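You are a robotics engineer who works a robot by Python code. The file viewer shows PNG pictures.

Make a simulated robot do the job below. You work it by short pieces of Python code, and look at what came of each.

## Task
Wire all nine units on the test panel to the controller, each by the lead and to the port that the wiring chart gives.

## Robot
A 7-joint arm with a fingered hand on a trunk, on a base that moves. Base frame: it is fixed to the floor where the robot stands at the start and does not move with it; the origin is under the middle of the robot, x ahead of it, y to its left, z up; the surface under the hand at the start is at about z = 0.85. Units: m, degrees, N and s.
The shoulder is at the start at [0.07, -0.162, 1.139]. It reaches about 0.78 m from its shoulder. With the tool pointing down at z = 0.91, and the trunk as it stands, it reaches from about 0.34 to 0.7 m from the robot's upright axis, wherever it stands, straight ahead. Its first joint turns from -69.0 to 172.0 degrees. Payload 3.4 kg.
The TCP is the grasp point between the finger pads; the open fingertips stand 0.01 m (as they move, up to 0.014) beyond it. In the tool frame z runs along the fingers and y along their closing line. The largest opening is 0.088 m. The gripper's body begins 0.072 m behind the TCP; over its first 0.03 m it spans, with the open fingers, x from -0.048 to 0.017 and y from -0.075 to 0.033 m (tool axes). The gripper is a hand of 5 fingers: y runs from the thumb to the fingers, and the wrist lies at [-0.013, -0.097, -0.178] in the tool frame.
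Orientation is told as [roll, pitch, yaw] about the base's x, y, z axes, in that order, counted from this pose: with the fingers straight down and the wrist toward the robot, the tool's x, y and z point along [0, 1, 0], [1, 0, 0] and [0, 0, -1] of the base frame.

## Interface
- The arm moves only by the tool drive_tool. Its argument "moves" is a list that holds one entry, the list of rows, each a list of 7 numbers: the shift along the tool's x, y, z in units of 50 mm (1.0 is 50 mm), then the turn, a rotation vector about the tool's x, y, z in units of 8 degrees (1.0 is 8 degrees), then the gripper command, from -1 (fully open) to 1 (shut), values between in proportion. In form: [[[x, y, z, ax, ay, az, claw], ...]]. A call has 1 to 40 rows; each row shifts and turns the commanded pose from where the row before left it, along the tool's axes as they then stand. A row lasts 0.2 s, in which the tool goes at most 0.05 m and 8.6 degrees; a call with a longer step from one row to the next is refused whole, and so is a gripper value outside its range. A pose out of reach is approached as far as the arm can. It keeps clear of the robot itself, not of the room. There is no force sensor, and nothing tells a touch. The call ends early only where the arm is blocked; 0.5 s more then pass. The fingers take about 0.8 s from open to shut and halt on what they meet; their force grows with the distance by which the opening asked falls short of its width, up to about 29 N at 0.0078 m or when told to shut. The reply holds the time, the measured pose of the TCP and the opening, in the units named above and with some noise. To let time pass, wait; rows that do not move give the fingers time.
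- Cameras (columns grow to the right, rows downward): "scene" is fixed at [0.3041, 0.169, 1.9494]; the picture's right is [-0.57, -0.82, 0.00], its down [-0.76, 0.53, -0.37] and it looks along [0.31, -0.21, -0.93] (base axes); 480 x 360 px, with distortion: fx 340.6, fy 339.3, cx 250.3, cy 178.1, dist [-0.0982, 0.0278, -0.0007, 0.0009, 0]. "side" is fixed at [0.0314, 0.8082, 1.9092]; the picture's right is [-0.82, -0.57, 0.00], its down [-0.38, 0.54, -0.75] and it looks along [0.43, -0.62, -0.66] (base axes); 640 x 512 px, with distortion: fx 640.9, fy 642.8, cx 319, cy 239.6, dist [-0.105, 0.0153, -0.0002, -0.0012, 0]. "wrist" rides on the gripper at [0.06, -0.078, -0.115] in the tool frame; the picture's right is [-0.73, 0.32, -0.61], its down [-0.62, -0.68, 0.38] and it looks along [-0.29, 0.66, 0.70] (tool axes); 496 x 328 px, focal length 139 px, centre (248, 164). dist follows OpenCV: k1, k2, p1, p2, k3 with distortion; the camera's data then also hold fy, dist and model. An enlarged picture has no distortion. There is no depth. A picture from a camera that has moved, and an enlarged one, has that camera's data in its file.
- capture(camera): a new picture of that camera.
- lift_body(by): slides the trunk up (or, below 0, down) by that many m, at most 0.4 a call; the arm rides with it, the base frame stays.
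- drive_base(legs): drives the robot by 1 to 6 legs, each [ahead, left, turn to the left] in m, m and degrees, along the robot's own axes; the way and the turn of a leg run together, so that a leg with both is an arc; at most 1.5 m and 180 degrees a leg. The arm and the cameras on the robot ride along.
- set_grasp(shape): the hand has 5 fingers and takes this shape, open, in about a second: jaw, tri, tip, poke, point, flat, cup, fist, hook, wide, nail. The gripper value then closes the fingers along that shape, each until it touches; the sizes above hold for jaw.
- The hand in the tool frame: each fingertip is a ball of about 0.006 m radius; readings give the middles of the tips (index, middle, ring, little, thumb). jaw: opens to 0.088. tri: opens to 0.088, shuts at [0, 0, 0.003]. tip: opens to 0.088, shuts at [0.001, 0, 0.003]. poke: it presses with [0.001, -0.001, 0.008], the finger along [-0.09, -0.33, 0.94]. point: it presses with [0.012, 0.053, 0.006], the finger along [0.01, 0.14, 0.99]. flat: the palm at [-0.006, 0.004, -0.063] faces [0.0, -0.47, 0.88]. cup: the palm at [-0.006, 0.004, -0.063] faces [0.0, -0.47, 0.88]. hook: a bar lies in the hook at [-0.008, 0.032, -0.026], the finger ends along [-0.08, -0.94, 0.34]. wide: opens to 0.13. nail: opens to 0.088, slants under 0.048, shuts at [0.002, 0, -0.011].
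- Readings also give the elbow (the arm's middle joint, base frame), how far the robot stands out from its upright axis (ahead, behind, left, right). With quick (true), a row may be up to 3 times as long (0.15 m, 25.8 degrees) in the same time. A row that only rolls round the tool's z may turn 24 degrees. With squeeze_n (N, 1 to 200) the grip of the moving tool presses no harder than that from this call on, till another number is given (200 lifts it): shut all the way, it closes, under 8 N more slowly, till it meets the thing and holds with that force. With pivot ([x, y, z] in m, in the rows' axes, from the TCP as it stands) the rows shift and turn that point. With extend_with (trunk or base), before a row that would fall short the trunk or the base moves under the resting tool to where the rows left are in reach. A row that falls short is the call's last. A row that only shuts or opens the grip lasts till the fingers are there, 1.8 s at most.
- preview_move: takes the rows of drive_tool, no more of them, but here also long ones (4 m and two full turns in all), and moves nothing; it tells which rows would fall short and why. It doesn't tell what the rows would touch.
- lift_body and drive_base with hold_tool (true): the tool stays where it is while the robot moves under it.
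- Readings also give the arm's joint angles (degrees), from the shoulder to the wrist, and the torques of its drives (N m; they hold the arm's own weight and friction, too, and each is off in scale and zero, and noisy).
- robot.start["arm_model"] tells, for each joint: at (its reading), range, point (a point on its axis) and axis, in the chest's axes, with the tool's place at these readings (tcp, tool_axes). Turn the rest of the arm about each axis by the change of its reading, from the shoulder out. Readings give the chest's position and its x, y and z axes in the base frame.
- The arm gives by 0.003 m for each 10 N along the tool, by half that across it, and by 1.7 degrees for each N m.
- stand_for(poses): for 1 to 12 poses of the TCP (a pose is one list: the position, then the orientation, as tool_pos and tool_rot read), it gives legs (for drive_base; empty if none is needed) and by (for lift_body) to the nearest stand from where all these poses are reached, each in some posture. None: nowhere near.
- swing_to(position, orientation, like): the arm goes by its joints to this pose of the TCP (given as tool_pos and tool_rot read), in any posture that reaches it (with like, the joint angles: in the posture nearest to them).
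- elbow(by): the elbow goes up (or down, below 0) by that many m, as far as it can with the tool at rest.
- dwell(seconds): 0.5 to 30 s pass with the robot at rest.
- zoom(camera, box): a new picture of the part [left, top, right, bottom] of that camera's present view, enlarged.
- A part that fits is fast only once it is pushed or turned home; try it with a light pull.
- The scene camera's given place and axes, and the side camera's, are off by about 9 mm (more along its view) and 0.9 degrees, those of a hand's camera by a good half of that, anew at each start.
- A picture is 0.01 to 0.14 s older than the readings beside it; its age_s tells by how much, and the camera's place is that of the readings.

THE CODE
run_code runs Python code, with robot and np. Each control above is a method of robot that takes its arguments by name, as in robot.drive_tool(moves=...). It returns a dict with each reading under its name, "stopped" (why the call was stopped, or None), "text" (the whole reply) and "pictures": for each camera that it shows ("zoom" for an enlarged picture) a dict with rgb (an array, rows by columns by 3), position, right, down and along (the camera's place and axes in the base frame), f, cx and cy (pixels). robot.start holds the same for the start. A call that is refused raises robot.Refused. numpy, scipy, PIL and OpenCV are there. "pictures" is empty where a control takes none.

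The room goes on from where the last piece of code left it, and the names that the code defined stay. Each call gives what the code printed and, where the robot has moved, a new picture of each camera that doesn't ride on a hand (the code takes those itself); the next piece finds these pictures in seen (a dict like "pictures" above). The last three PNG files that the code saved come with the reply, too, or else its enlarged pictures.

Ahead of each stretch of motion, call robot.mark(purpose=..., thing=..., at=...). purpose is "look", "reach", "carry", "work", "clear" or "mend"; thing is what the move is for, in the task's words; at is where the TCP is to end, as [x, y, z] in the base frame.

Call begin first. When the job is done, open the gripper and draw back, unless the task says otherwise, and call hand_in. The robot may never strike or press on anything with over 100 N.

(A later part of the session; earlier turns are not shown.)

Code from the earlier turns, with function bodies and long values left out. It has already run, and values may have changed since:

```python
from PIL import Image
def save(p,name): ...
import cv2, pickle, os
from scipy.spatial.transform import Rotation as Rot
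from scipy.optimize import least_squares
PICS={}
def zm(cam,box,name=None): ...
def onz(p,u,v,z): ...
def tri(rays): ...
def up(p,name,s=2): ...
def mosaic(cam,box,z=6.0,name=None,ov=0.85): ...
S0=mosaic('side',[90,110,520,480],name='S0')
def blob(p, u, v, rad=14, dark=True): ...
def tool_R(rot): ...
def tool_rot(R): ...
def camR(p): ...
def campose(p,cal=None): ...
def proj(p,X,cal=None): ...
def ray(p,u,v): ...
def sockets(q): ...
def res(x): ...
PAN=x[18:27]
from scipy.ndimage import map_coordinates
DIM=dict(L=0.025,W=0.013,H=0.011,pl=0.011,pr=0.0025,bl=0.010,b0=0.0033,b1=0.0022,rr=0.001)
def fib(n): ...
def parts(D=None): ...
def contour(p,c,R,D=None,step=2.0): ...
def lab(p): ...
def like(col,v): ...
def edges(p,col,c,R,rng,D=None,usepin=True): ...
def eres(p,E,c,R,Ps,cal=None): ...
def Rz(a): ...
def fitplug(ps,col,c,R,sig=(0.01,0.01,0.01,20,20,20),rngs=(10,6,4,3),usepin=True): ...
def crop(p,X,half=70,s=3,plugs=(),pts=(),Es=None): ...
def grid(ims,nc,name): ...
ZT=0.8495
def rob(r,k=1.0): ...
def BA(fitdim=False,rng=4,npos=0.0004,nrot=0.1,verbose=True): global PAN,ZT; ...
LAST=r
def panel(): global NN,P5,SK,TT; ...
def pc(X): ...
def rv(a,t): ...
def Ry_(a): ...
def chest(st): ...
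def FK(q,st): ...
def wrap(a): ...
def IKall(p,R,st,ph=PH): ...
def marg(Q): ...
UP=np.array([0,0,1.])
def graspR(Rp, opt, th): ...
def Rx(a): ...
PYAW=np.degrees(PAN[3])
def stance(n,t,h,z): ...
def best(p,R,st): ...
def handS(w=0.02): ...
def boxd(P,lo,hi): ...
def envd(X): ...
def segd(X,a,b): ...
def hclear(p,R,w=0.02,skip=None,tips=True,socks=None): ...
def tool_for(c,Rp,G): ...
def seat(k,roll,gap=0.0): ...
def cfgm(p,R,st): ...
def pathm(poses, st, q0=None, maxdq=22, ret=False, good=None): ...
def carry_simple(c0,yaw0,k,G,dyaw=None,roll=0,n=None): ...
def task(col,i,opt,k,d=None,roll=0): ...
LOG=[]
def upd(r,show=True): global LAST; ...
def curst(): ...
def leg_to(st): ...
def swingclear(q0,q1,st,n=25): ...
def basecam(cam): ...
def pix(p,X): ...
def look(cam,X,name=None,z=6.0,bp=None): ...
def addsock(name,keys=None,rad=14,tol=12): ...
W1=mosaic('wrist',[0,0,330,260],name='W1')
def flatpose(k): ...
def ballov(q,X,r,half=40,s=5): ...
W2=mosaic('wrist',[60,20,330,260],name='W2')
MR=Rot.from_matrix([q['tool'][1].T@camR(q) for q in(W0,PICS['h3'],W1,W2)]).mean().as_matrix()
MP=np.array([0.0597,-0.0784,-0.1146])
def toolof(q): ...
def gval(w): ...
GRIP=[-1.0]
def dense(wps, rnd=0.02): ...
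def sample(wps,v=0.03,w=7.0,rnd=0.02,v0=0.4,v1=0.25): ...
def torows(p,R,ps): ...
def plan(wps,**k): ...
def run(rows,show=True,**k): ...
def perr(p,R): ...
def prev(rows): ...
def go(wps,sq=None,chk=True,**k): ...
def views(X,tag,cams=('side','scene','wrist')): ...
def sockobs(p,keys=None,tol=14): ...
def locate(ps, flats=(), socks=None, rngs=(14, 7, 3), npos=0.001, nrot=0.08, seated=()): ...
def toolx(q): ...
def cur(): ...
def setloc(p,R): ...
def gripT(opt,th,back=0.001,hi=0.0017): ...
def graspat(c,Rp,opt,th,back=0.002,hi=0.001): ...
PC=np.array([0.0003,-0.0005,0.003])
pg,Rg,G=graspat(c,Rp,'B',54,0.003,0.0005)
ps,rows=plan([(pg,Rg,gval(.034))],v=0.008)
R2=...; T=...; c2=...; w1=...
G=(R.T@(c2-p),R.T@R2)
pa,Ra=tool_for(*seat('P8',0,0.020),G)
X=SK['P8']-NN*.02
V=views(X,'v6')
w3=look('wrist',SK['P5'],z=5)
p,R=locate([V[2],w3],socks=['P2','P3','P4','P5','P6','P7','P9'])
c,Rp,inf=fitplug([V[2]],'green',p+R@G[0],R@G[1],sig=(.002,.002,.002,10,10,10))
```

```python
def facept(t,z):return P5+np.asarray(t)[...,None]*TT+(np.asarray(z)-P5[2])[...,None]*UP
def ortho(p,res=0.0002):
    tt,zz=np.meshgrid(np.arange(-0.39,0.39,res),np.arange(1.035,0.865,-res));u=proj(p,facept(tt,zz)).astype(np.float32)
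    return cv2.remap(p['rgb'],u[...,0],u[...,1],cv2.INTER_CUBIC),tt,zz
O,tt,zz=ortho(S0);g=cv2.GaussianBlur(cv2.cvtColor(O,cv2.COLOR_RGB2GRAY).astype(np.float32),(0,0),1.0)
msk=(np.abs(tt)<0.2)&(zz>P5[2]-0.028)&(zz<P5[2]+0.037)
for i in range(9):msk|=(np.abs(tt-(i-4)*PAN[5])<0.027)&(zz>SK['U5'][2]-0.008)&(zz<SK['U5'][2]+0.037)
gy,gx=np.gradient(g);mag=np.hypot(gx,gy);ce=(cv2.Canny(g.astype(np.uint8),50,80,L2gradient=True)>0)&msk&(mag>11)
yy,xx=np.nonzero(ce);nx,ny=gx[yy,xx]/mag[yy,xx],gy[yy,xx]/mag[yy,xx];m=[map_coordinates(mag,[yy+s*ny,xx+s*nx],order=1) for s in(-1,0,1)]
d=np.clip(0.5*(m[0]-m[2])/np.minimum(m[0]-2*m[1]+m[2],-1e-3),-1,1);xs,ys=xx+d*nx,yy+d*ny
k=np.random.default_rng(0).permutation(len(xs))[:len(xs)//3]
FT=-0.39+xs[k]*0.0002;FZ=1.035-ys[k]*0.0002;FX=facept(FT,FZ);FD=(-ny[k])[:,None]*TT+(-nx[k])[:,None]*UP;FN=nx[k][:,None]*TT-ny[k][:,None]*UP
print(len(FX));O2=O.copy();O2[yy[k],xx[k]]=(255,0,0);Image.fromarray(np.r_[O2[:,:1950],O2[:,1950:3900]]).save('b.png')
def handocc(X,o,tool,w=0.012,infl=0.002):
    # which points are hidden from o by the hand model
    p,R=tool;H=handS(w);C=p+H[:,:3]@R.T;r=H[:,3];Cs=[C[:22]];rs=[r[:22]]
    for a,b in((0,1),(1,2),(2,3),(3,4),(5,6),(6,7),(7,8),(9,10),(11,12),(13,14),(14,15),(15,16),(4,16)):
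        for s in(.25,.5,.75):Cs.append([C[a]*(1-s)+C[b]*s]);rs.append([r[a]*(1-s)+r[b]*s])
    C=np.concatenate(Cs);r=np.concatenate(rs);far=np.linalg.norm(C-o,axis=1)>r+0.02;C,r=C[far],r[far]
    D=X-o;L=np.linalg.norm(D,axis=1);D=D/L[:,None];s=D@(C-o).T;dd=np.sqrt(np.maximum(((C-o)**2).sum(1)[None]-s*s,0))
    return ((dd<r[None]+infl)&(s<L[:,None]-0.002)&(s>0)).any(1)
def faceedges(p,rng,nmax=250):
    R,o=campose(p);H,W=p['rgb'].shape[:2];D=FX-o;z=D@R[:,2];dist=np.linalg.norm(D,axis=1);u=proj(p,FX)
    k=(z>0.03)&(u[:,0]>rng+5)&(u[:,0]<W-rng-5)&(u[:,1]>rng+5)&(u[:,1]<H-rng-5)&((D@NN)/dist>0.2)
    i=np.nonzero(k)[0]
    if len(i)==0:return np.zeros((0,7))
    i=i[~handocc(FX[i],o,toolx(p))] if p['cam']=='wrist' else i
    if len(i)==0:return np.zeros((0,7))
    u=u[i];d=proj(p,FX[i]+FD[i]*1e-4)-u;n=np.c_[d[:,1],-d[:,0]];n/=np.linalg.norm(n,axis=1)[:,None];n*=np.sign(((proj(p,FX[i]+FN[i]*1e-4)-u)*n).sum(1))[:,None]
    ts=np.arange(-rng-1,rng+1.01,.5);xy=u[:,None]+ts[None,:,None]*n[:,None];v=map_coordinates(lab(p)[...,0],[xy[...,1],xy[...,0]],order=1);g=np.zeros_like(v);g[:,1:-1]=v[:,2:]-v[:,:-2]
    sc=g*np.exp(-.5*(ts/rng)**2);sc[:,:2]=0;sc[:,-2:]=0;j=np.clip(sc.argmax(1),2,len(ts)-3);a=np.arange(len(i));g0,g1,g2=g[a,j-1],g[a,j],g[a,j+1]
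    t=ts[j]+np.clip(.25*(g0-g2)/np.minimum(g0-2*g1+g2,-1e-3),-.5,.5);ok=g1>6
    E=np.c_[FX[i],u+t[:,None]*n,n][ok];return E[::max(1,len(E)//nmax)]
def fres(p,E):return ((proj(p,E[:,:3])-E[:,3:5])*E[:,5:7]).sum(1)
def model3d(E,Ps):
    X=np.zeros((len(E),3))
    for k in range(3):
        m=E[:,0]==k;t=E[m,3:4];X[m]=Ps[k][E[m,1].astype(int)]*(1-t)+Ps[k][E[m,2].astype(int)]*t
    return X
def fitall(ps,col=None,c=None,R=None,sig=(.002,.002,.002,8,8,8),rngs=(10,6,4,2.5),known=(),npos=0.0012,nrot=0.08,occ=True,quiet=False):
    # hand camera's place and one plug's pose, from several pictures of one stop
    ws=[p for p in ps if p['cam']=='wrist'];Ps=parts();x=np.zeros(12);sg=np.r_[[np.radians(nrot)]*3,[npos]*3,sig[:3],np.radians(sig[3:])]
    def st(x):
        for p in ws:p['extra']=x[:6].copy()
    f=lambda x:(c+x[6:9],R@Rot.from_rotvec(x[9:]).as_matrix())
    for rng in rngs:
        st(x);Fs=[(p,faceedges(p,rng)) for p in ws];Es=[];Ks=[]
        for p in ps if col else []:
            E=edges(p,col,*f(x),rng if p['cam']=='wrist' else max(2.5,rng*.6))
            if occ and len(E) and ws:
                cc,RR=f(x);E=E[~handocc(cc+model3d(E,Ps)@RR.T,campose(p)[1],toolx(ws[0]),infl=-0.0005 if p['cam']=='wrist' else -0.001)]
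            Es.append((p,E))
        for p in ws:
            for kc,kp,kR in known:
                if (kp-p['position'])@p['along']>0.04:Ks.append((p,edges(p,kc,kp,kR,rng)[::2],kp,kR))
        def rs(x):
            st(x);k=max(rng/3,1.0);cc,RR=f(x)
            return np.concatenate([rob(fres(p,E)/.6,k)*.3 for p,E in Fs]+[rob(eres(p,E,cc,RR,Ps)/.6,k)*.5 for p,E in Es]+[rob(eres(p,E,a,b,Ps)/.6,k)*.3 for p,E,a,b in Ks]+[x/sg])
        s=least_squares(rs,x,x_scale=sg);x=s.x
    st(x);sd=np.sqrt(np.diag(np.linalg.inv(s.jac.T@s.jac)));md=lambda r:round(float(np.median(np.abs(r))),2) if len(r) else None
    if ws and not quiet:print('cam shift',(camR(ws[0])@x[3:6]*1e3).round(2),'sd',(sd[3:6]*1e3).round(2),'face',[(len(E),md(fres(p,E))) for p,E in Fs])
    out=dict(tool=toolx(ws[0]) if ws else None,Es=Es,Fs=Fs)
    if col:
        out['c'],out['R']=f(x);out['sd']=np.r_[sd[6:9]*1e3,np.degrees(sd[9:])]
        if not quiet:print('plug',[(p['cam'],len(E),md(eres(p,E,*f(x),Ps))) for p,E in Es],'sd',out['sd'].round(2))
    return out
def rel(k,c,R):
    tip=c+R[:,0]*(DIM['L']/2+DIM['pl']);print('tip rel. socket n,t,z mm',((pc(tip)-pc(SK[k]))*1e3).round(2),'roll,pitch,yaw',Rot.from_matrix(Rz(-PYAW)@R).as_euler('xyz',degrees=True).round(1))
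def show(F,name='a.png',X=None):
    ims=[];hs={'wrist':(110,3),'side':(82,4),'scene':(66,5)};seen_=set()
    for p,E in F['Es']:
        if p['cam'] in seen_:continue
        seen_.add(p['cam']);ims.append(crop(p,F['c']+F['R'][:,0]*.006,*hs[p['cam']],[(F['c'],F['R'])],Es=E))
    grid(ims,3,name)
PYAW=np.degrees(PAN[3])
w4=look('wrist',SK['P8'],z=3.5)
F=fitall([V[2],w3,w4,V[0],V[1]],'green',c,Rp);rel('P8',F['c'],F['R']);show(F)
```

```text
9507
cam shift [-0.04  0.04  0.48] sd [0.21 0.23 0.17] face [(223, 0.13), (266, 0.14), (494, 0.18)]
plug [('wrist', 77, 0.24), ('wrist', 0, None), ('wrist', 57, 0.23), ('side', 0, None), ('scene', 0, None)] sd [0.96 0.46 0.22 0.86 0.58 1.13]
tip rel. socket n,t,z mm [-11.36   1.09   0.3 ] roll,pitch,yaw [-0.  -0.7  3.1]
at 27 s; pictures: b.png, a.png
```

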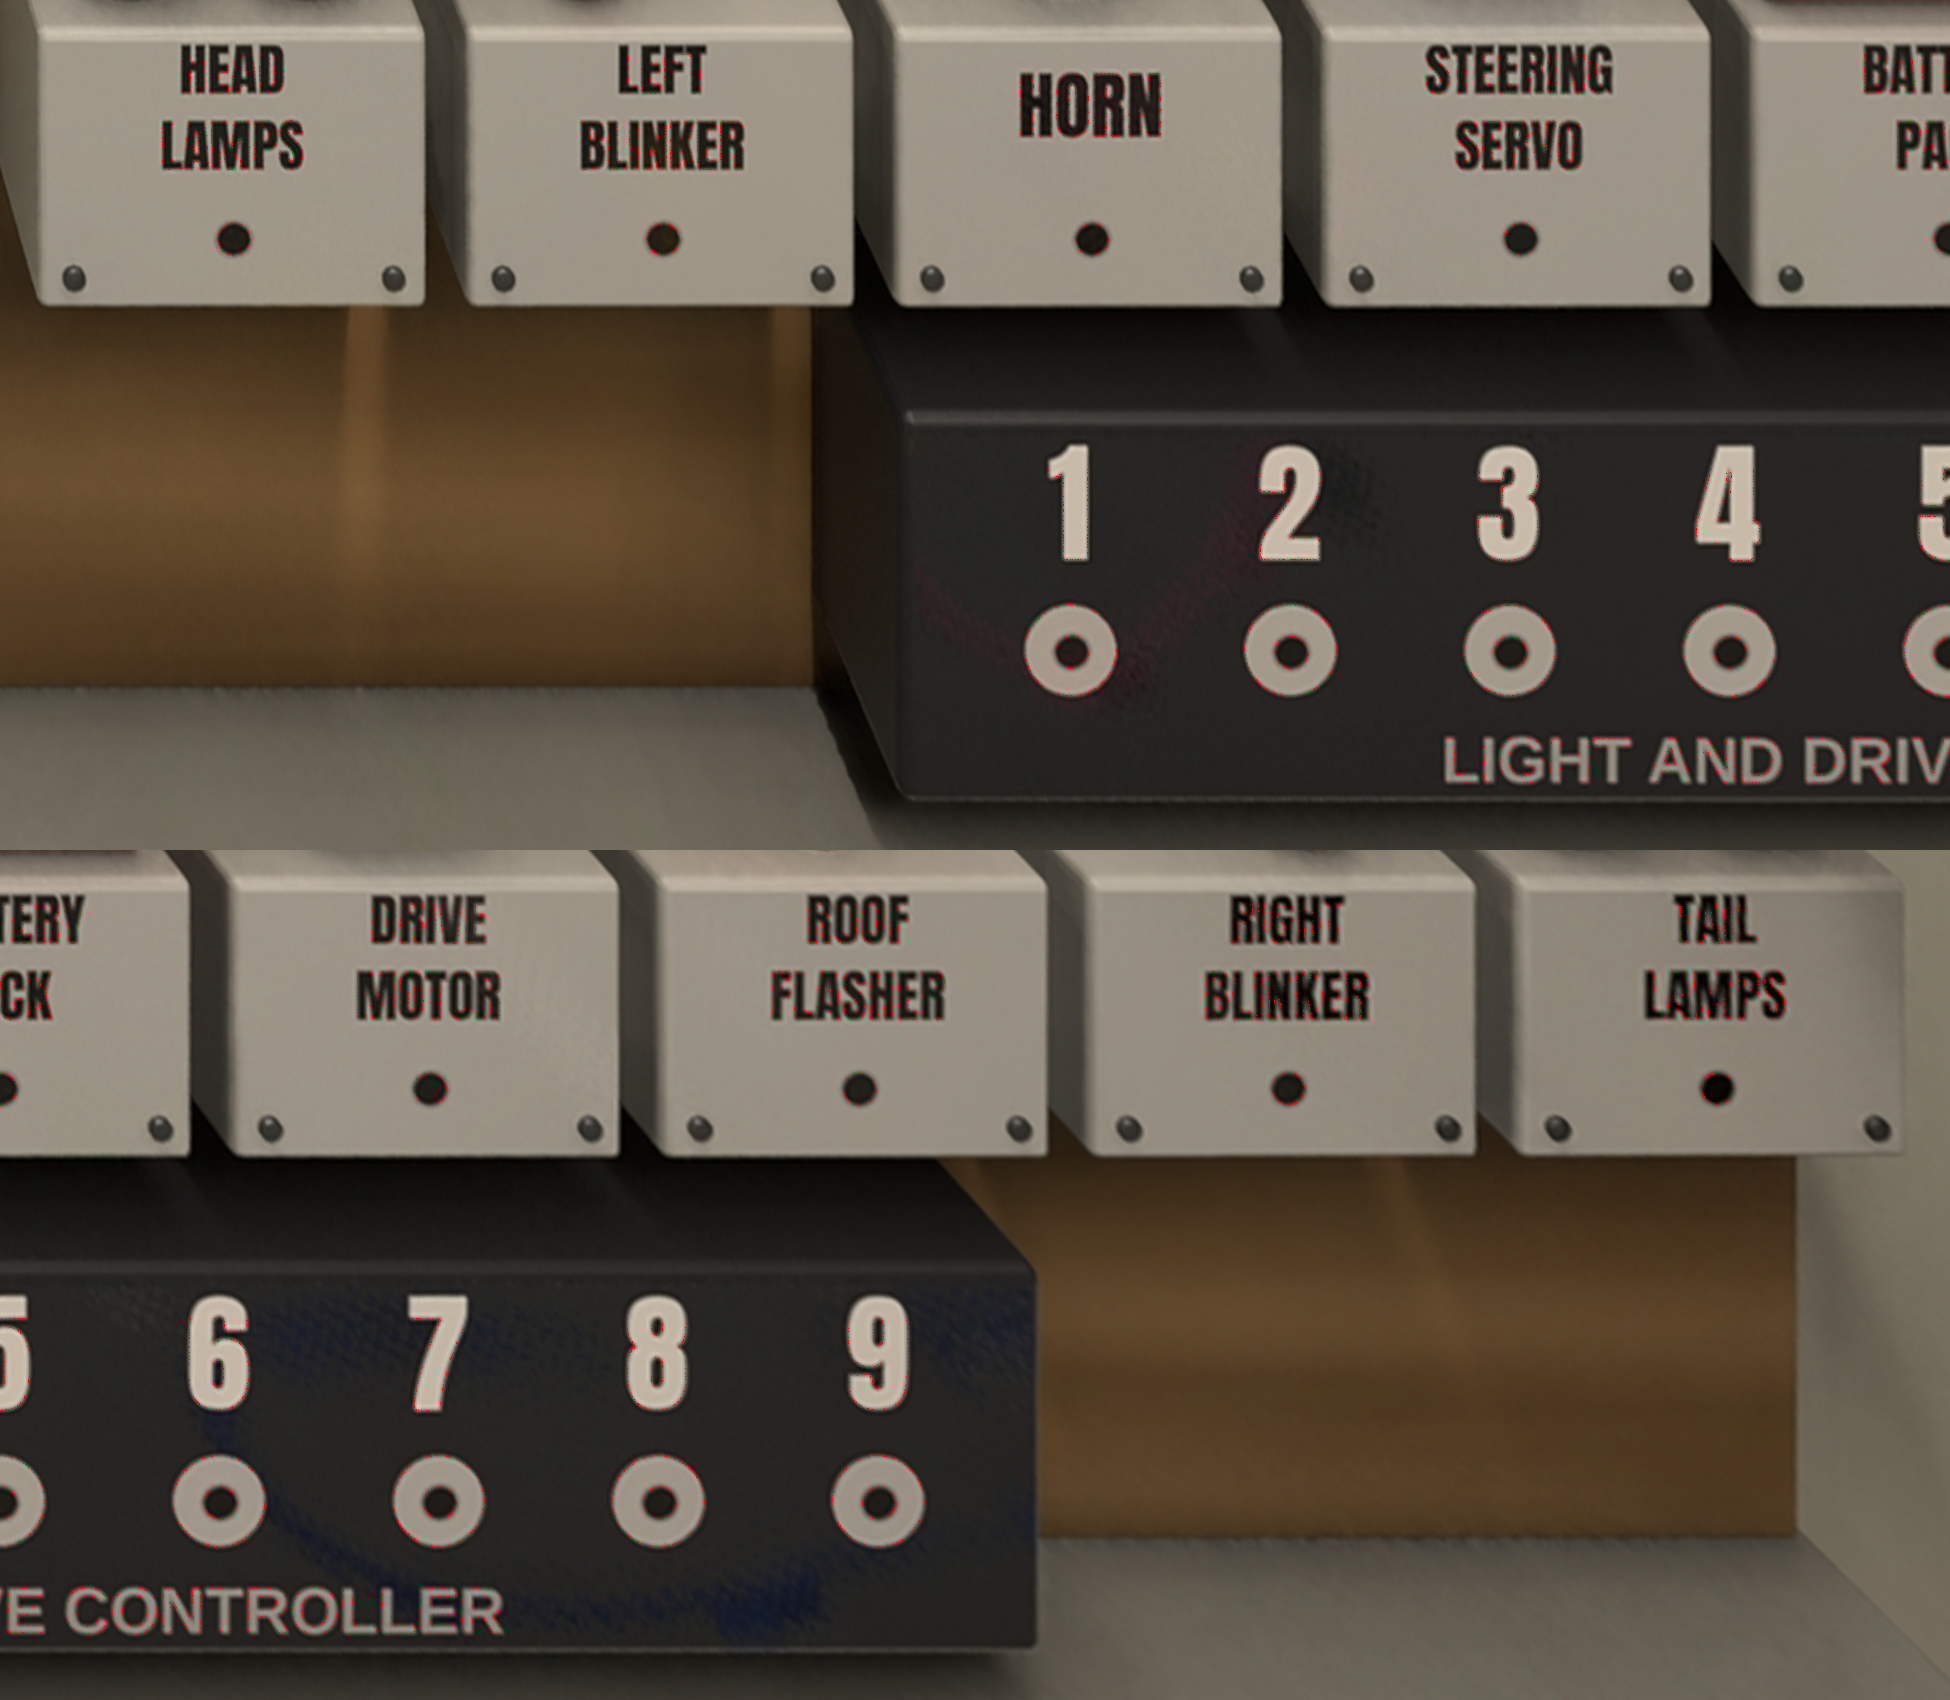

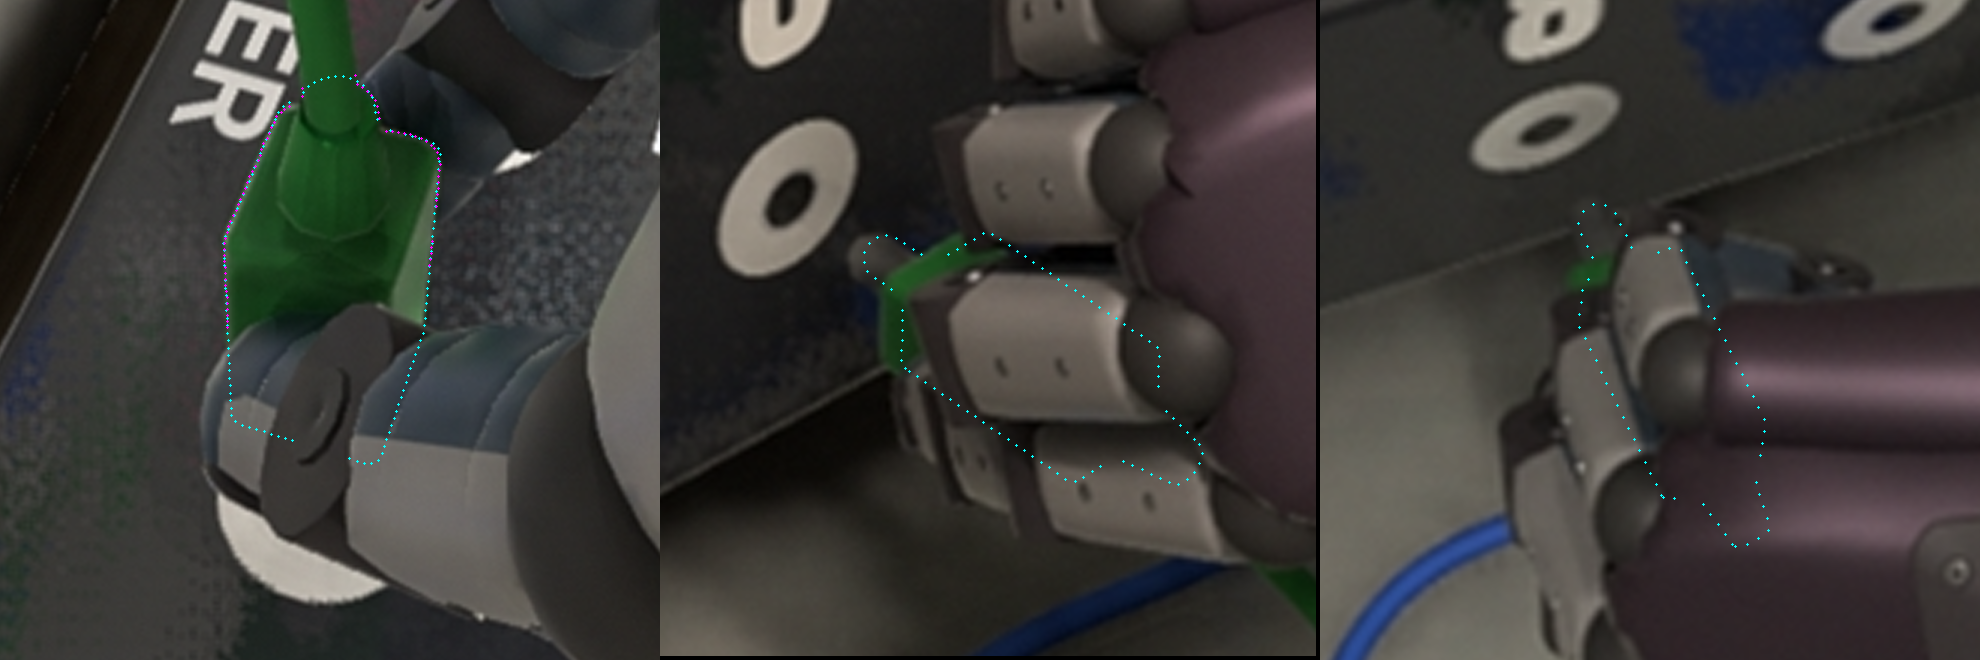

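```python
def fitall(ps,col=None,c=None,R=None,sig=(.002,.002,.002,8,8,8),rngs=(10,6,4,2.5),known=(),npos=0.0012,nrot=0.08,occ=True,quiet=False,front=0.010,pts=()):
    ws=[p for p in ps if p['cam']=='wrist'];Ps=parts();x=np.zeros(12);sg=np.r_[[np.radians(nrot)]*3,[npos]*3,sig[:3],np.radians(sig[3:])]
    def st(x):
        for p in ws:p['extra']=x[:6].copy()
    f=lambda x:(c+x[6:9],R@Rot.from_rotvec(x[9:]).as_matrix())
    for rng in rngs:
        st(x);Fs=[(p,faceedges(p,rng)) for p in ws];Es=[];Ks=[]
        for p in ps if col else []:
            E=edges(p,col,*f(x),rng if p['cam']=='wrist' else max(2.5,rng*.8))
            if occ and len(E) and ws:
                cc,RR=f(x);X=model3d(E,Ps);o=handocc(cc+X@RR.T,campose(p)[1],toolx(ws[0]),infl=-0.001)
                if p['cam']!='wrist':o&=~((X[:,0]>front)&~handocc(cc+X@RR.T,campose(p)[1],toolx(ws[0]),infl=-0.009))
                E=E[~o]
            Es.append((p,E))
        for p in ws:
            for kc,kp,kR in known:
                if (kp-p['position'])@p['along']>0.04:Ks.append((p,edges(p,kc,kp,kR,rng)[::2],kp,kR))
        def rs(x):
            st(x);k=max(rng/3,1.0);cc,RR=f(x)
            return np.concatenate([rob(fres(p,E)/.6,k)*.3 for p,E in Fs]+[rob(eres(p,E,cc,RR,Ps)/.6,k)*(.5 if p['cam']=='wrist' else .8) for p,E in Es]+[rob(eres(p,E,a,b,Ps)/.6,k)*.3 for p,E,a,b in Ks]+[(proj(p,cc+RR@np.array(X))-u)/.5 for p,X,u in pts]+[x/sg])
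        s=least_squares(rs,x,x_scale=sg);x=s.x
    st(x);C=np.linalg.inv(s.jac.T@s.jac);sd=np.sqrt(np.diag(C));md=lambda r:round(float(np.median(np.abs(r))),2) if len(r) else None
    if ws and not quiet:print('cam shift',(camR(ws[0])@x[3:6]*1e3).round(2),'sd',(sd[3:6]*1e3).round(2),'face',[(len(E),md(fres(p,E))) for p,E in Fs])
    out=dict(tool=toolx(ws[0]) if ws else None,Es=Es,Fs=Fs)
    if col:
        out['c'],out['R']=f(x);out['sd']=np.r_[sd[6:9]*1e3,np.degrees(sd[9:])]
        if not quiet:print('plug',[(p['cam'],len(E),md(eres(p,E,*f(x),Ps))) for p,E in Es],'sd',out['sd'].round(2))
    return out
F=fitall([V[2],w3,w4,V[0],V[1]],'green',c,Rp,rngs=(10,8,5,3,2.5));rel('P8',F['c'],F['R']);show(F)
```

```text
cam shift [0.05 0.02 0.54] sd [0.21 0.22 0.16] face [(223, 0.14), (266, 0.2), (493, 0.17)]
plug [('wrist', 82, 0.32), ('wrist', 0, None), ('wrist', 59, 0.33), ('side', 32, 0.39), ('scene', 4, 0.03)] sd [0.14 0.09 0.08 0.56 0.31 0.5 ]
tip rel. socket n,t,z mm [-9.45  0.2   0.09] roll,pitch,yaw [ 1.2 -1.   2.2]
at 27 s; pictures: a.png
```

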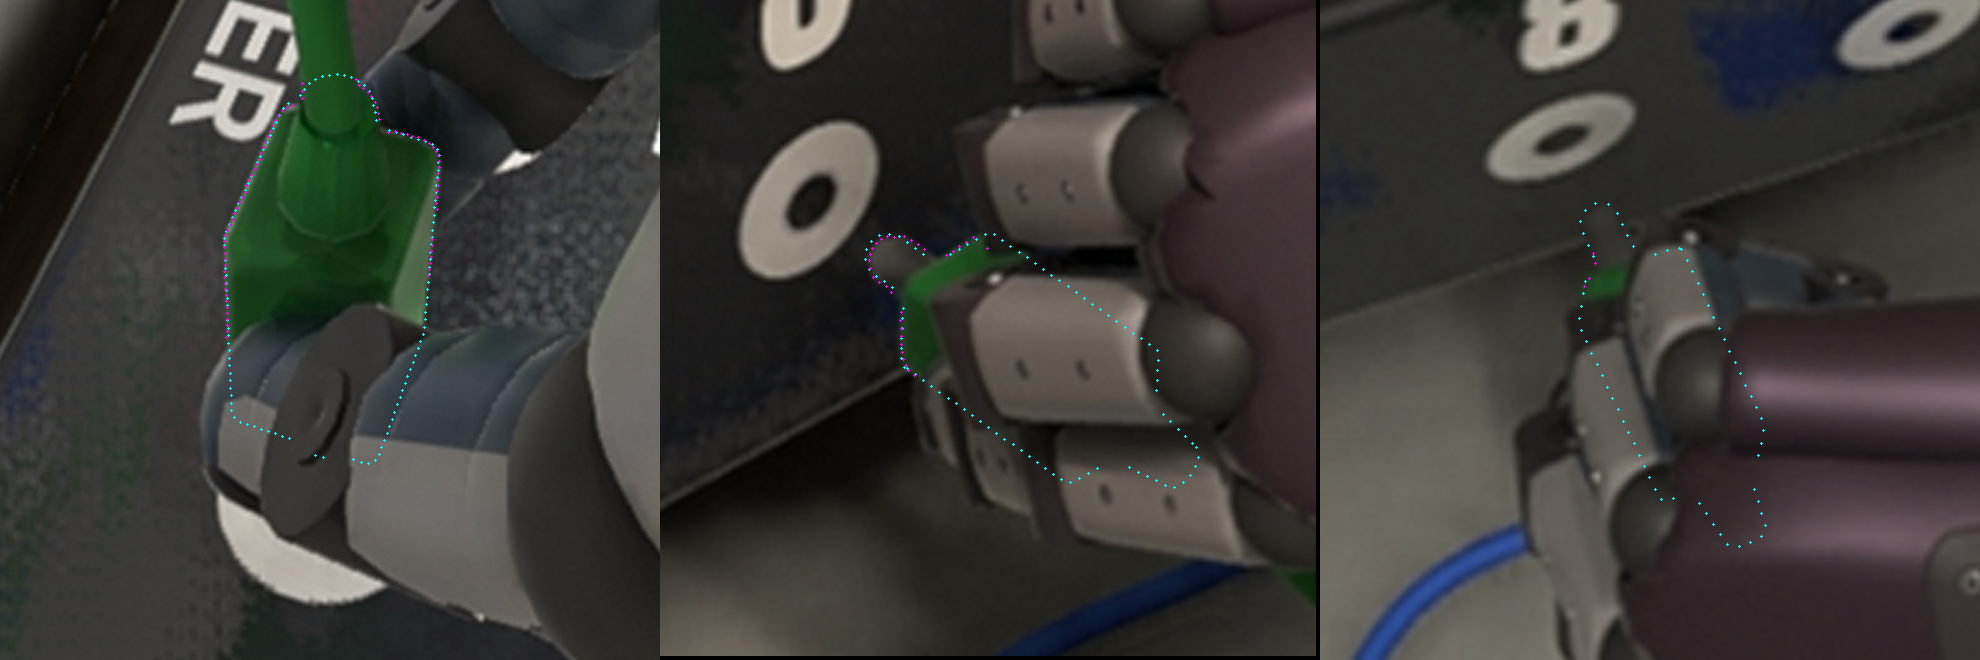

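```python
def inhand(F):p,R=F['tool'];return R.T@(F['c']-p),R.T@F['R']
def rollof(R):return Rot.from_matrix(Rz(-PYAW)@R).as_euler('xyz',degrees=True)[0]
def measure(k,col,G,cams=('side','scene'),extra=None,name='a.png',**kw):
    p,R=cur();c=p+R@G[0];bp=basecam('wrist')
    ps=[look('wrist',c,z=5,bp=bp)]+[look(cm,c+NN*.006) for cm in cams]
    for X in extra if extra is not None else [SK[k]-TT*0.1,SK[k]+TT*0.03-UP*.01]:ps.append(look('wrist',X,z=4,bp=bp))
    F0_=fitall(ps,quiet=True,rngs=(12,6,3));p,R=F0_['tool'];e0=ps[0]['extra'].copy()
    F=fitall(ps,col,p+R@G[0],R@G[1],**dict(dict(rngs=(12,8,5,3,2.5)),**kw));F['ps']=ps;setloc(*F['tool']);rel(k,F['c'],F['R']);G2=inhand(F)
    print('in hand moved mm',((G2[0]-G[0])@G[1]*1e3).round(2),'turned',Rot.from_matrix(G[1].T@G2[1]).as_euler('xyz',degrees=True).round(1),'tips',LAST['fingertips'][0],LAST['fingertips'][4]);show(F,name)
    return F
setloc(*F['tool']);G=inhand(F);ro=rollof(F['R'])
robot.mark(purpose='work',thing='plug of the green lead into port 8',at=[float(a) for a in tool_for(*seat('P8',ro),G)[0]])
go([tool_for(*seat('P8',ro,0.014),G),tool_for(*seat('P8',ro,0.005),G)],v=0.004,rnd=0.002,chk=False)
F=measure('P8','green',G);print(LAST['joint torques'],LOG[-2]['joint torques'])
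```

```text
t 28.8 stop None pos [0.6926, -0.1757, 0.906] rot [-52.7, -1.7, 76.2] w 0.0064 q [31.6, 58.5, -63.2, 53.6, -4.9, 34.2, 1.0] base [0.1585, 0.2333, 0.3] chest z 1.3309
err n,t,z mm [-1.61 -1.67 -1.14] rot [-0.33 -0.12  0.44]
Traceback (most recent call last):
  File "code41", line 8, in measure
    F0_=fitall(ps,quiet=True,rngs=(12,6,3));p,R=F0_['tool'];e0=ps[0]['extra'].copy()
  File "code40", line 22, in fitall
    s=least_squares(rs,x,x_scale=sg);x=s.x
  File "code40", line 20, in rs
    st(x);k=max(rng/3,1.0);cc,RR=f(x)
                                 ~^^^
  File "code40", line 6, in <lambda>
    f=lambda x:(c+x[6:9],R@Rot.from_rotvec(x[9:]).as_matrix())
                ~^~~~~~~
TypeError: unsupported operand type(s) for +: 'NoneType' and 'float'
at 31 s; pictures: scene, side, 283_zoom.png, 285_zoom.png, 287_zoom.png
```

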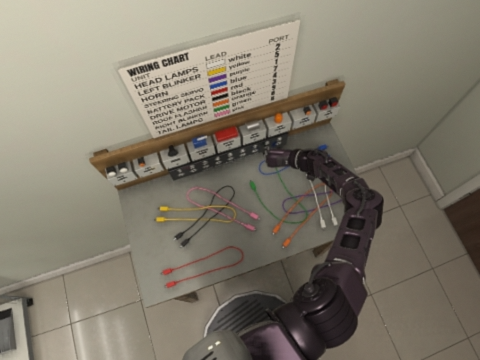

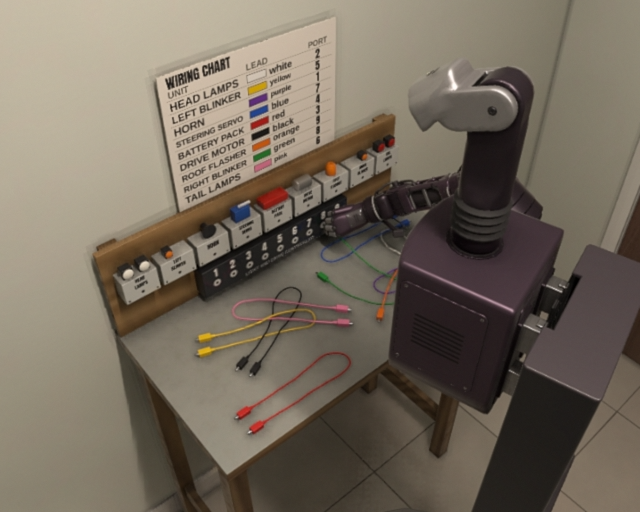

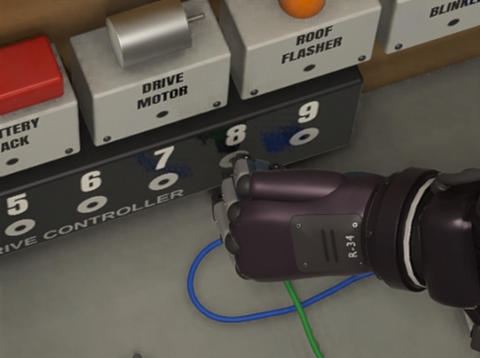

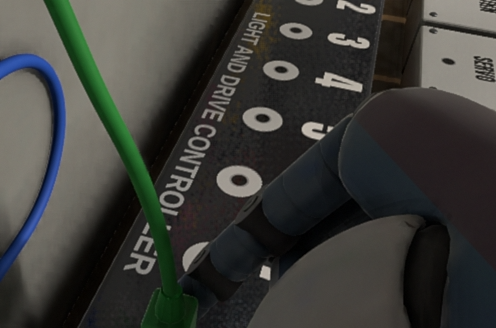

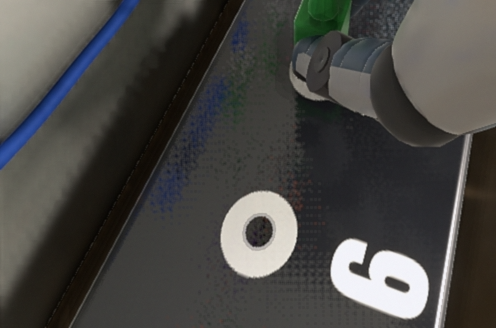

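```python
_fitall=fitall
def fitall(ps,col=None,c=None,R=None,**k):
    return _fitall(ps,col,np.zeros(3) if c is None else c,np.eye(3) if R is None else R,**k)
F=measure('P8','green',G);print(LAST['joint torques'],LOG[-2]['joint torques'])
```

```text
cam shift [ 0.36 -0.15  1.23] sd [0.18 0.22 0.12] face [(161, 0.11), (273, 0.19), (294, 0.17)]
plug [('wrist', 78, 0.31), ('side', 17, 0.24), ('scene', 12, 0.31), ('wrist', 34, 0.27), ('wrist', 38, 0.18)] sd [0.38 0.13 0.09 0.56 0.35 0.56]
tip rel. socket n,t,z mm [ 1.52 -0.76  0.37] roll,pitch,yaw [-0.6  0.2  2.2]
in hand moved mm [-2.59 -1.11 -0.22] turned [-1.5  0.4  1.8] tips [0.0007, 0.0059, 0.0029] [0.0012, -0.0117, 0.0018]
[6.2, 7.76, 4.56, -0.46, 0.52, 0.08, 0.0] [4.69, 7.87, 4.46, -0.01, 0.52, 0.38, -0.04]
at 32 s; pictures: a.png
```

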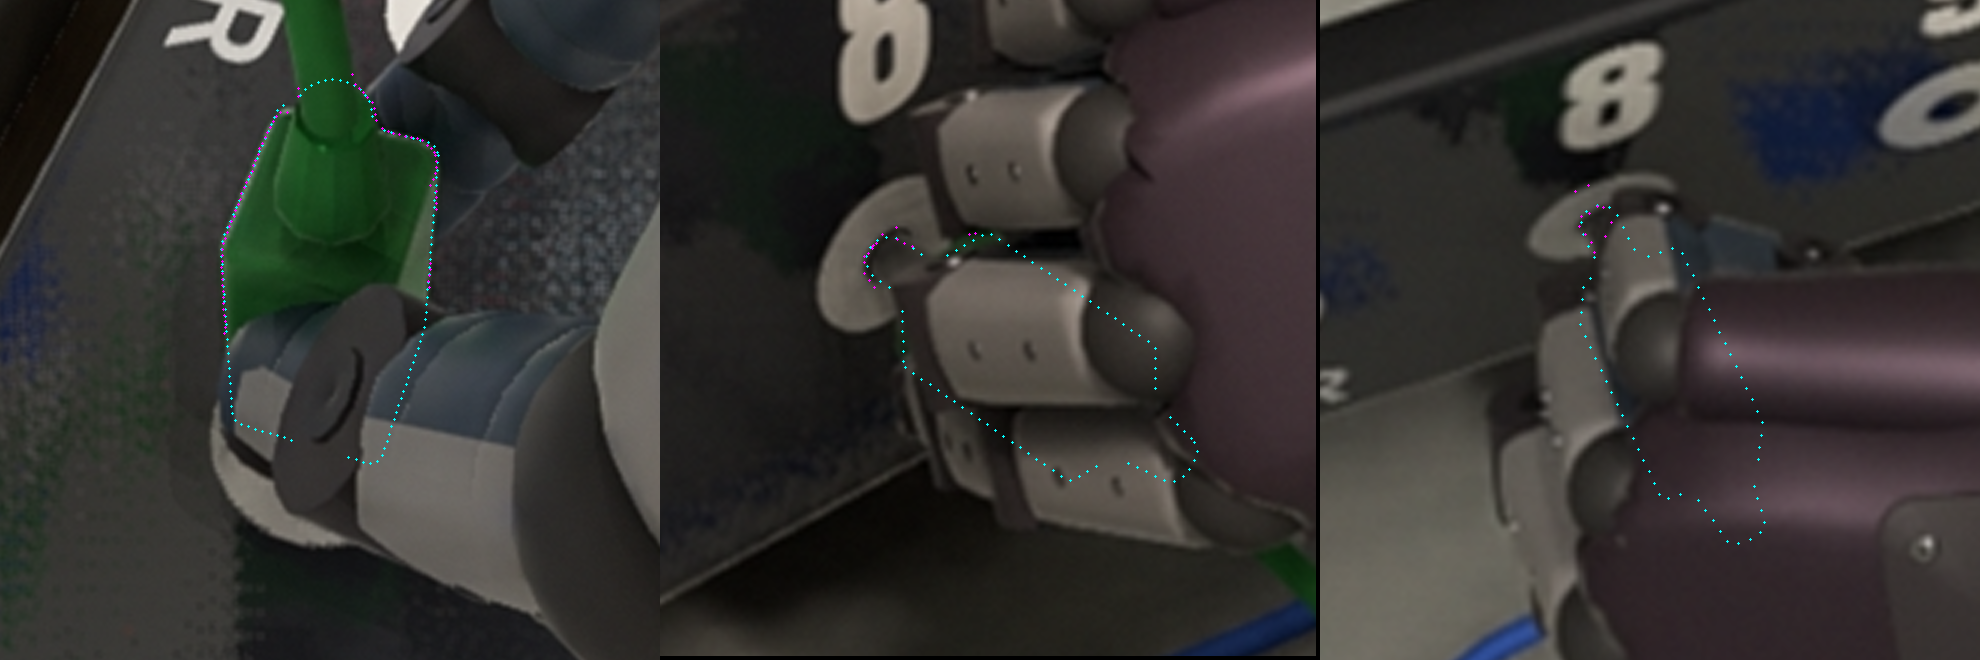

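```python
F=measure('P8','green',inhand(F))
def bright(im,g=0.6):return (255*(im/255.)**g).astype(np.uint8)
ps=F['ps'];grid([bright(crop(ps[1],SK['P8']-NN*.004,40,8,pts=[SK['P8']])),bright(crop(ps[2],SK['P8']-NN*.004,32,10,pts=[SK['P8']])),bright(crop(ps[0],F['c'],106,3))],3,'b.png')
def jac(q,st):
    p0,R0,*_=FK(q,st);J=[]
    for i in range(7):
        d=np.array(q,float);d[i]+=0.01;p,R,*_=FK(d,st);J.append(np.r_[(p-p0),Rot.from_matrix(R@R0.T).as_rotvec()]/np.radians(.01))
    return np.array(J)
J=jac(LAST['joint angles'],curst());print(J[:,:3]@np.c_[NN,TT,UP]);dt=np.array(LAST['joint torques'])-LOG[-2]['joint torques'];print(dt,np.linalg.lstsq(J[:,:3]@np.c_[NN,TT,UP],dt,rcond=None)[0])
for l in LOG[-6:]:print(l['joint torques'],l['width'])
```

```text
cam shift [ 0.35 -0.15  1.22] sd [0.19 0.22 0.12] face [(152, 0.1), (274, 0.18), (294, 0.17)]
plug [('wrist', 82, 0.24), ('side', 14, 0.32), ('scene', 11, 0.35), ('wrist', 38, 0.3), ('wrist', 38, 0.18)] sd [0.36 0.14 0.09 0.53 0.35 0.57]
tip rel. socket n,t,z mm [ 1.45 -0.59  0.53] roll,pitch,yaw [-0.5 -0.   2. ]
in hand moved mm [-0.08 -0.09  0.07] turned [ 0.1 -0.2 -0.2] tips [0.0007, 0.0059, 0.0029] [0.0012, -0.0117, 0.0018]
[[ 0.4079 -0.1119  0.4609]
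 [ 0.0343  0.6145  0.2104]
 [ 0.2654  0.0198  0.3253]
 [-0.0551 -0.4352  0.0851]
 [ 0.0518 -0.0136  0.0714]
 [-0.0834 -0.174   0.0609]
 [-0.0241 -0.01   -0.0186]]
[ 1.51 -0.11  0.1  -0.45  0.   -0.3   0.04] [ 4.282  -0.0277 -1.4051]
[4.84, 8.13, 4.71, 0.09, 0.47, 0.16, -0.04] 0.0057
[4.73, 8.12, 4.13, -0.75, 0.34, 0.15, -0.04] 0.0314
[5.64, 7.75, 3.7, -0.36, 0.37, 0.22, 0.0] 0.0314
[5.1, 8.07, 3.59, -0.26, 0.4, 0.26, 0.02] 0.0069
[4.69, 7.87, 4.46, -0.01, 0.52, 0.38, -0.04] 0.0065
[6.2, 7.76, 4.56, -0.46, 0.52, 0.08, 0.0] 0.0064
at 32 s; pictures: a.png, b.png
```

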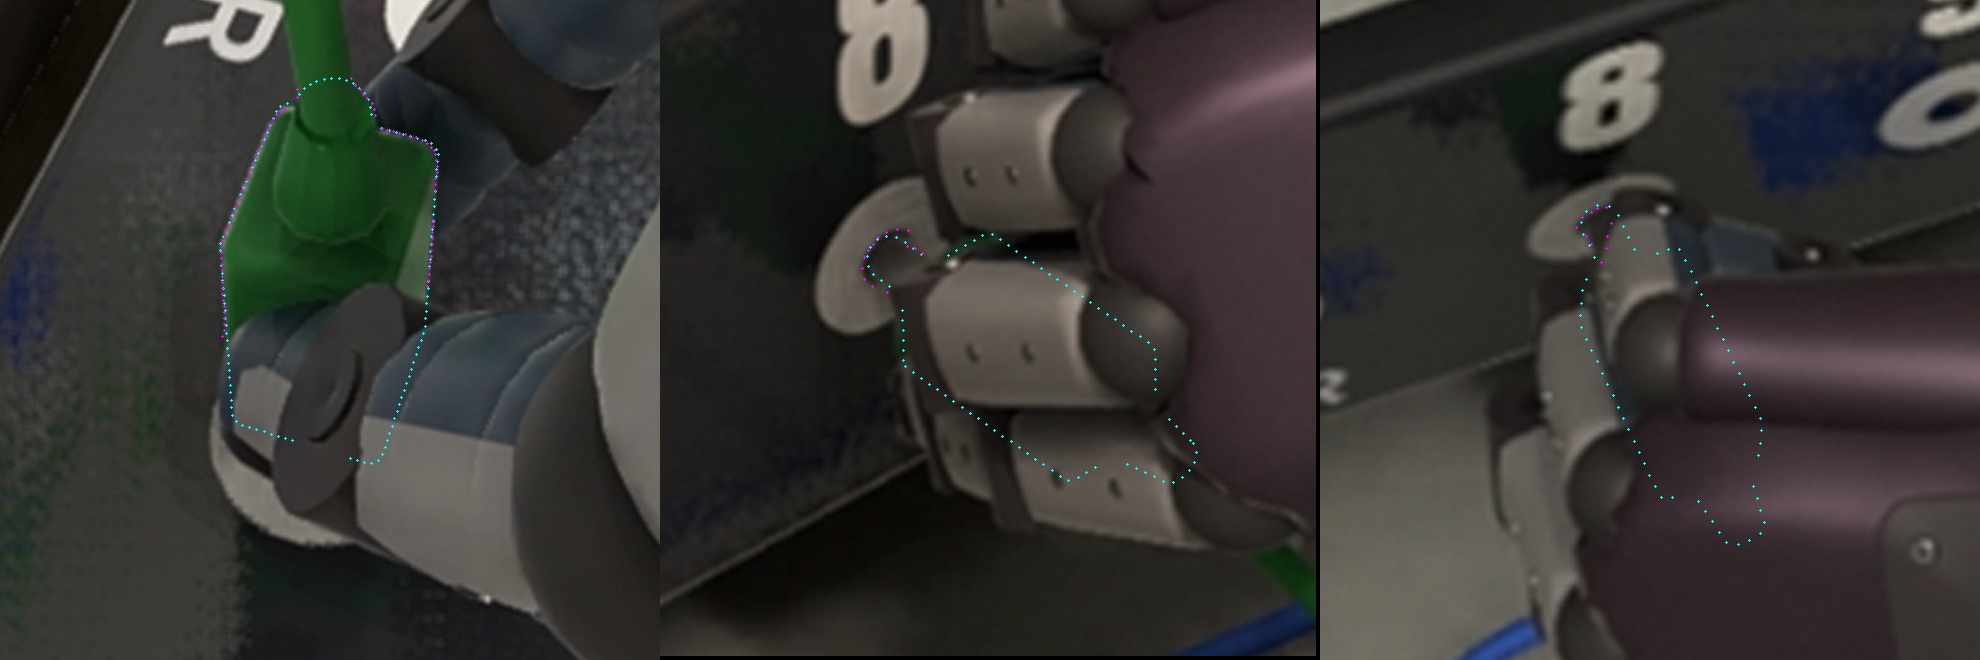

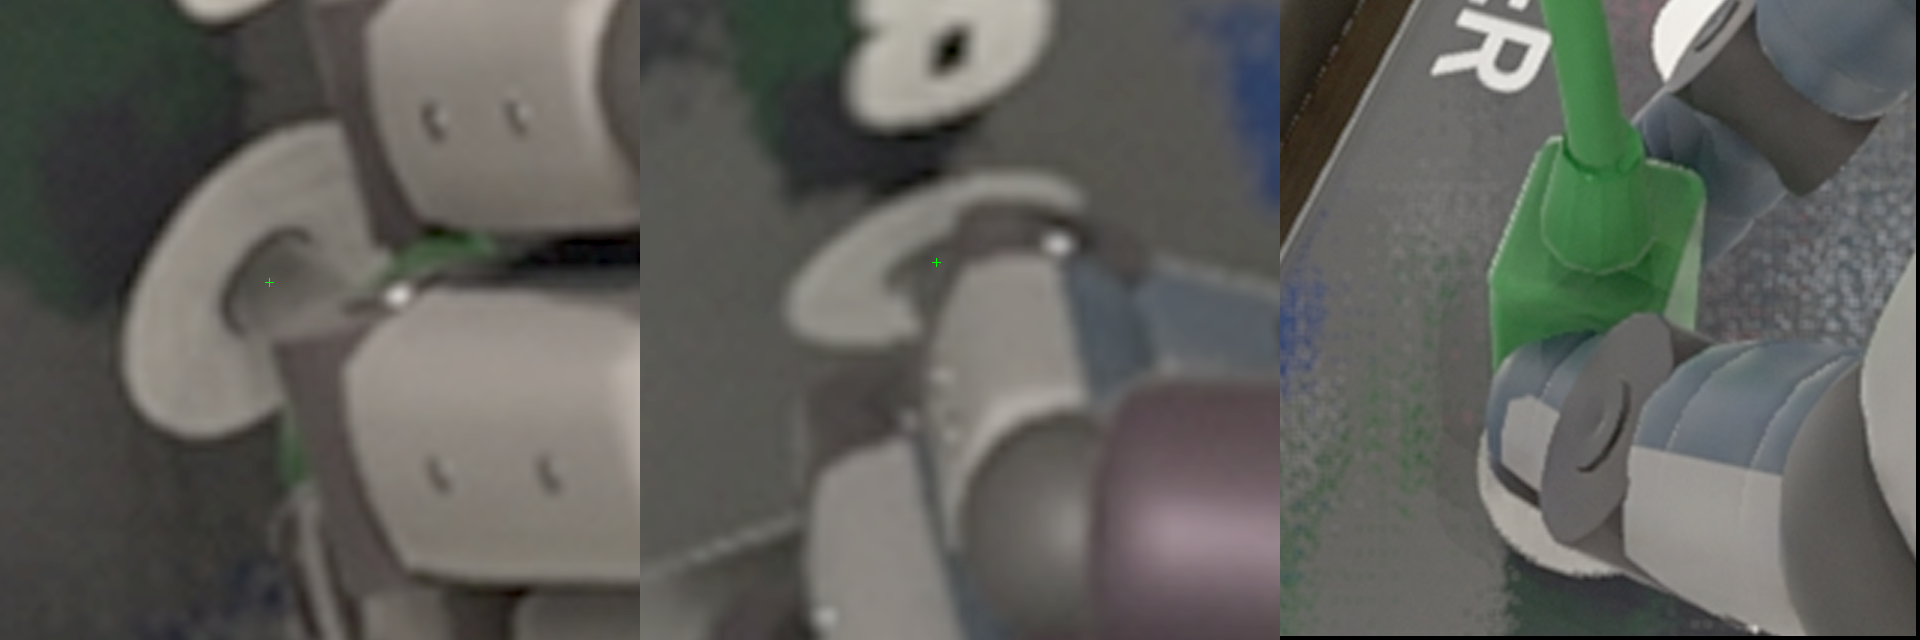

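```python
def dimfit(items,keys=('L','W','H','rr','bl','b0','b1','pl','pr')):
    d0=np.array([DIM[k] for k in keys]);Es=[(p,edges(p,col,c,R,3),c,R,i) for i,(ps,col,c,R) in enumerate(items) for p in ps]
    def rs(x):
        D=dict(DIM,**dict(zip(keys,d0+x[:len(keys)])));Ps=parts(D);y=x[len(keys):].reshape(-1,3)
        return np.concatenate([rob(eres(p,E,c+[y[i,0],y[i,1],(D['H']-DIM['H'])/2],Rz(y[i,2]*1000)@R,Ps)/.5,1.5) for p,E,c,R,i in Es]+[x[:len(keys)]/.001])
    s=least_squares(rs,np.zeros(len(keys)+3*len(items)),x_scale=.001,max_nfev=20);return dict(zip(keys,(d0+s.x[:len(keys)]).round(5)))
its=[([W1,S0],'purple',*flatpose(('purple',i))) for i in(0,1)]+[([W1,S0],'blue',*flatpose(('blue',i))) for i in(0,1)]+[([W2,S0],'pink',*flatpose(('pink',i))) for i in(0,1)]+[([W2,S0,PICS['v1wrist'],PICS['v2wrist']],'green',*flatpose(('green',0))),([W2,S0],'green',*flatpose(('green',1))),([W2,S0],'orange',*flatpose(('orange',0))),([S0],'red',*flatpose(('red',0))),([S0],'red',*flatpose(('red',1)))]
print(dimfit(its))
def camcrop(p,xy=(-0.07,0.185),half=0.16,n=660):
    f=n/2/half;s=f/p['f'];M=np.array([[s,0,n/2-f*xy[0]-s*p['cx']],[0,s,n/2-f*xy[1]-s*p['cy']]]);return cv2.warpAffine(p['rgb'],M,(n,n),flags=cv2.INTER_CUBIC)
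y=(np.array([0,0,0.003])-MP)@MR;xy=y[:2]/y[2];print(xy)
a=camcrop(PICS['v6wrist'],xy);b=camcrop(ps[0],xy);grid([a,b,np.dstack([a[...,1],b[...,1],b[...,1]])],3,'a.png')
```

```text
{'L': np.float64(0.02573), 'W': np.float64(0.0129), 'H': np.float64(0.01169), 'rr': np.float64(0.00157), 'bl': np.float64(0.00926), 'b0': np.float64(0.00383), 'b1': np.float64(0.0024), 'pl': np.float64(0.00973), 'pr': np.float64(0.00256)}
[-0.02    0.1921]
at 32 s; pictures: a.png
```

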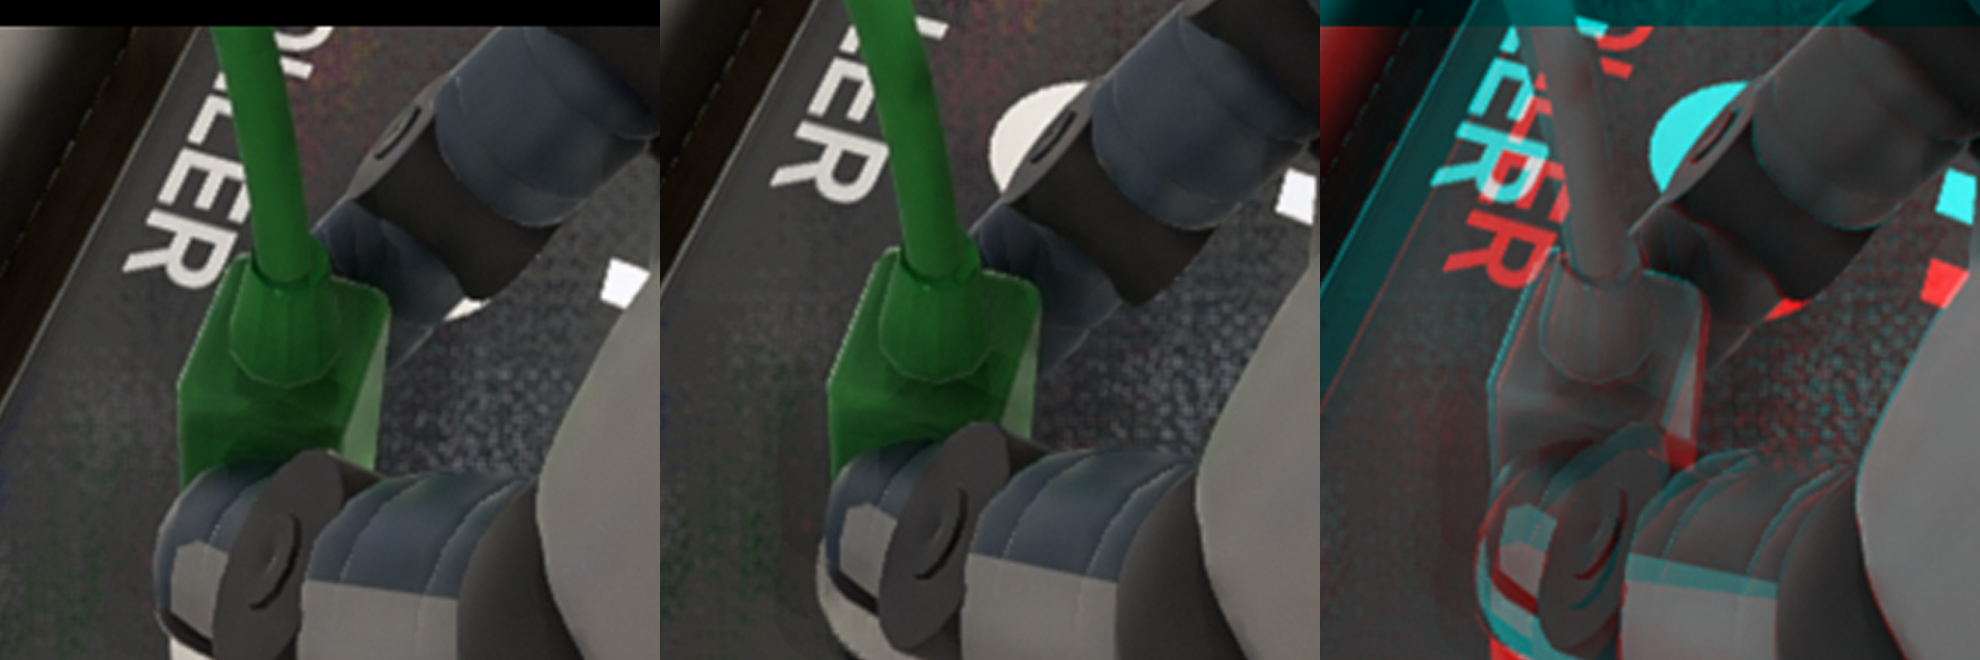

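```python
DIM.update(L=0.0257,W=0.0128,H=0.0117,rr=0.0014,bl=0.0093,b0=0.0038,b1=0.0024,pl=0.0098,pr=0.0025)
_edges=edges
def edges(p,col,c,R,rng,D=None,usepin=True):
    tip=c+R[:,0]*(DIM['L']/2+DIM['pl'])
    return _edges(p,col,c,R,rng,D,usepin and (tip-P5)@NN<-0.003 or tip[2]<ZT+0.02)
def nudge(d,n=3,g=None,**k):
    p,R=cur();g=GRIP[0] if g is None else g
    return run([[*(R.T@np.asarray(d)/0.05/n).tolist(),0,0,0,g]]*n,**k)
nudge(NN*0.0065,3,squeeze_n=8)
F=measure('P8','green',G,sig=(.001,.001,.001,3,3,3));print(LAST['joint torques'],'tool-based gap',(pc(F['tool'][0]+F['tool'][1]@G[0])[0]+DIM['L']/2)*1e3)
ps=F['ps'];c_=camcrop(ps[0],xy)
grid([bright(crop(ps[1],SK['P8']-NN*.004,40,8,pts=[SK['P8']])),c_,np.dstack([a[...,1],c_[...,1],c_[...,1]])],3,'b.png')
```

```text
t 33.4 stop None pos [0.6958, -0.1785, 0.9074] rot [-52.5, -1.8, 76.2] w 0.0065 q [33.0, 57.6, -64.0, 51.5, -5.7, 35.2, 1.9] base [0.1584, 0.2334, 0.3] chest z 1.33
cam shift [ 0.18 -0.29  0.64] sd [0.19 0.22 0.12] face [(177, 0.12), (259, 0.22), (294, 0.19)]
plug [('wrist', 86, 0.36), ('side', 0, None), ('scene', 0, None), ('wrist', 27, 0.37), ('wrist', 43, 0.21)] sd [0.73 0.36 0.17 0.8  0.53 1.17]
tip rel. socket n,t,z mm [ 5.16 -0.91  0.46] roll,pitch,yaw [2.5 1.  0.9]
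in hand moved mm [-2.17 -0.26 -0.73] turned [1.6 1.2 0.4] tips [0.0007, 0.0059, 0.0029] [0.0012, -0.0117, 0.0018]
[7.56, 8.22, 5.5, -0.88, 0.81, -0.34, -0.14] tool-based gap -2.4719830379173224
at 33 s; pictures: scene, side, a.png, b.png
```

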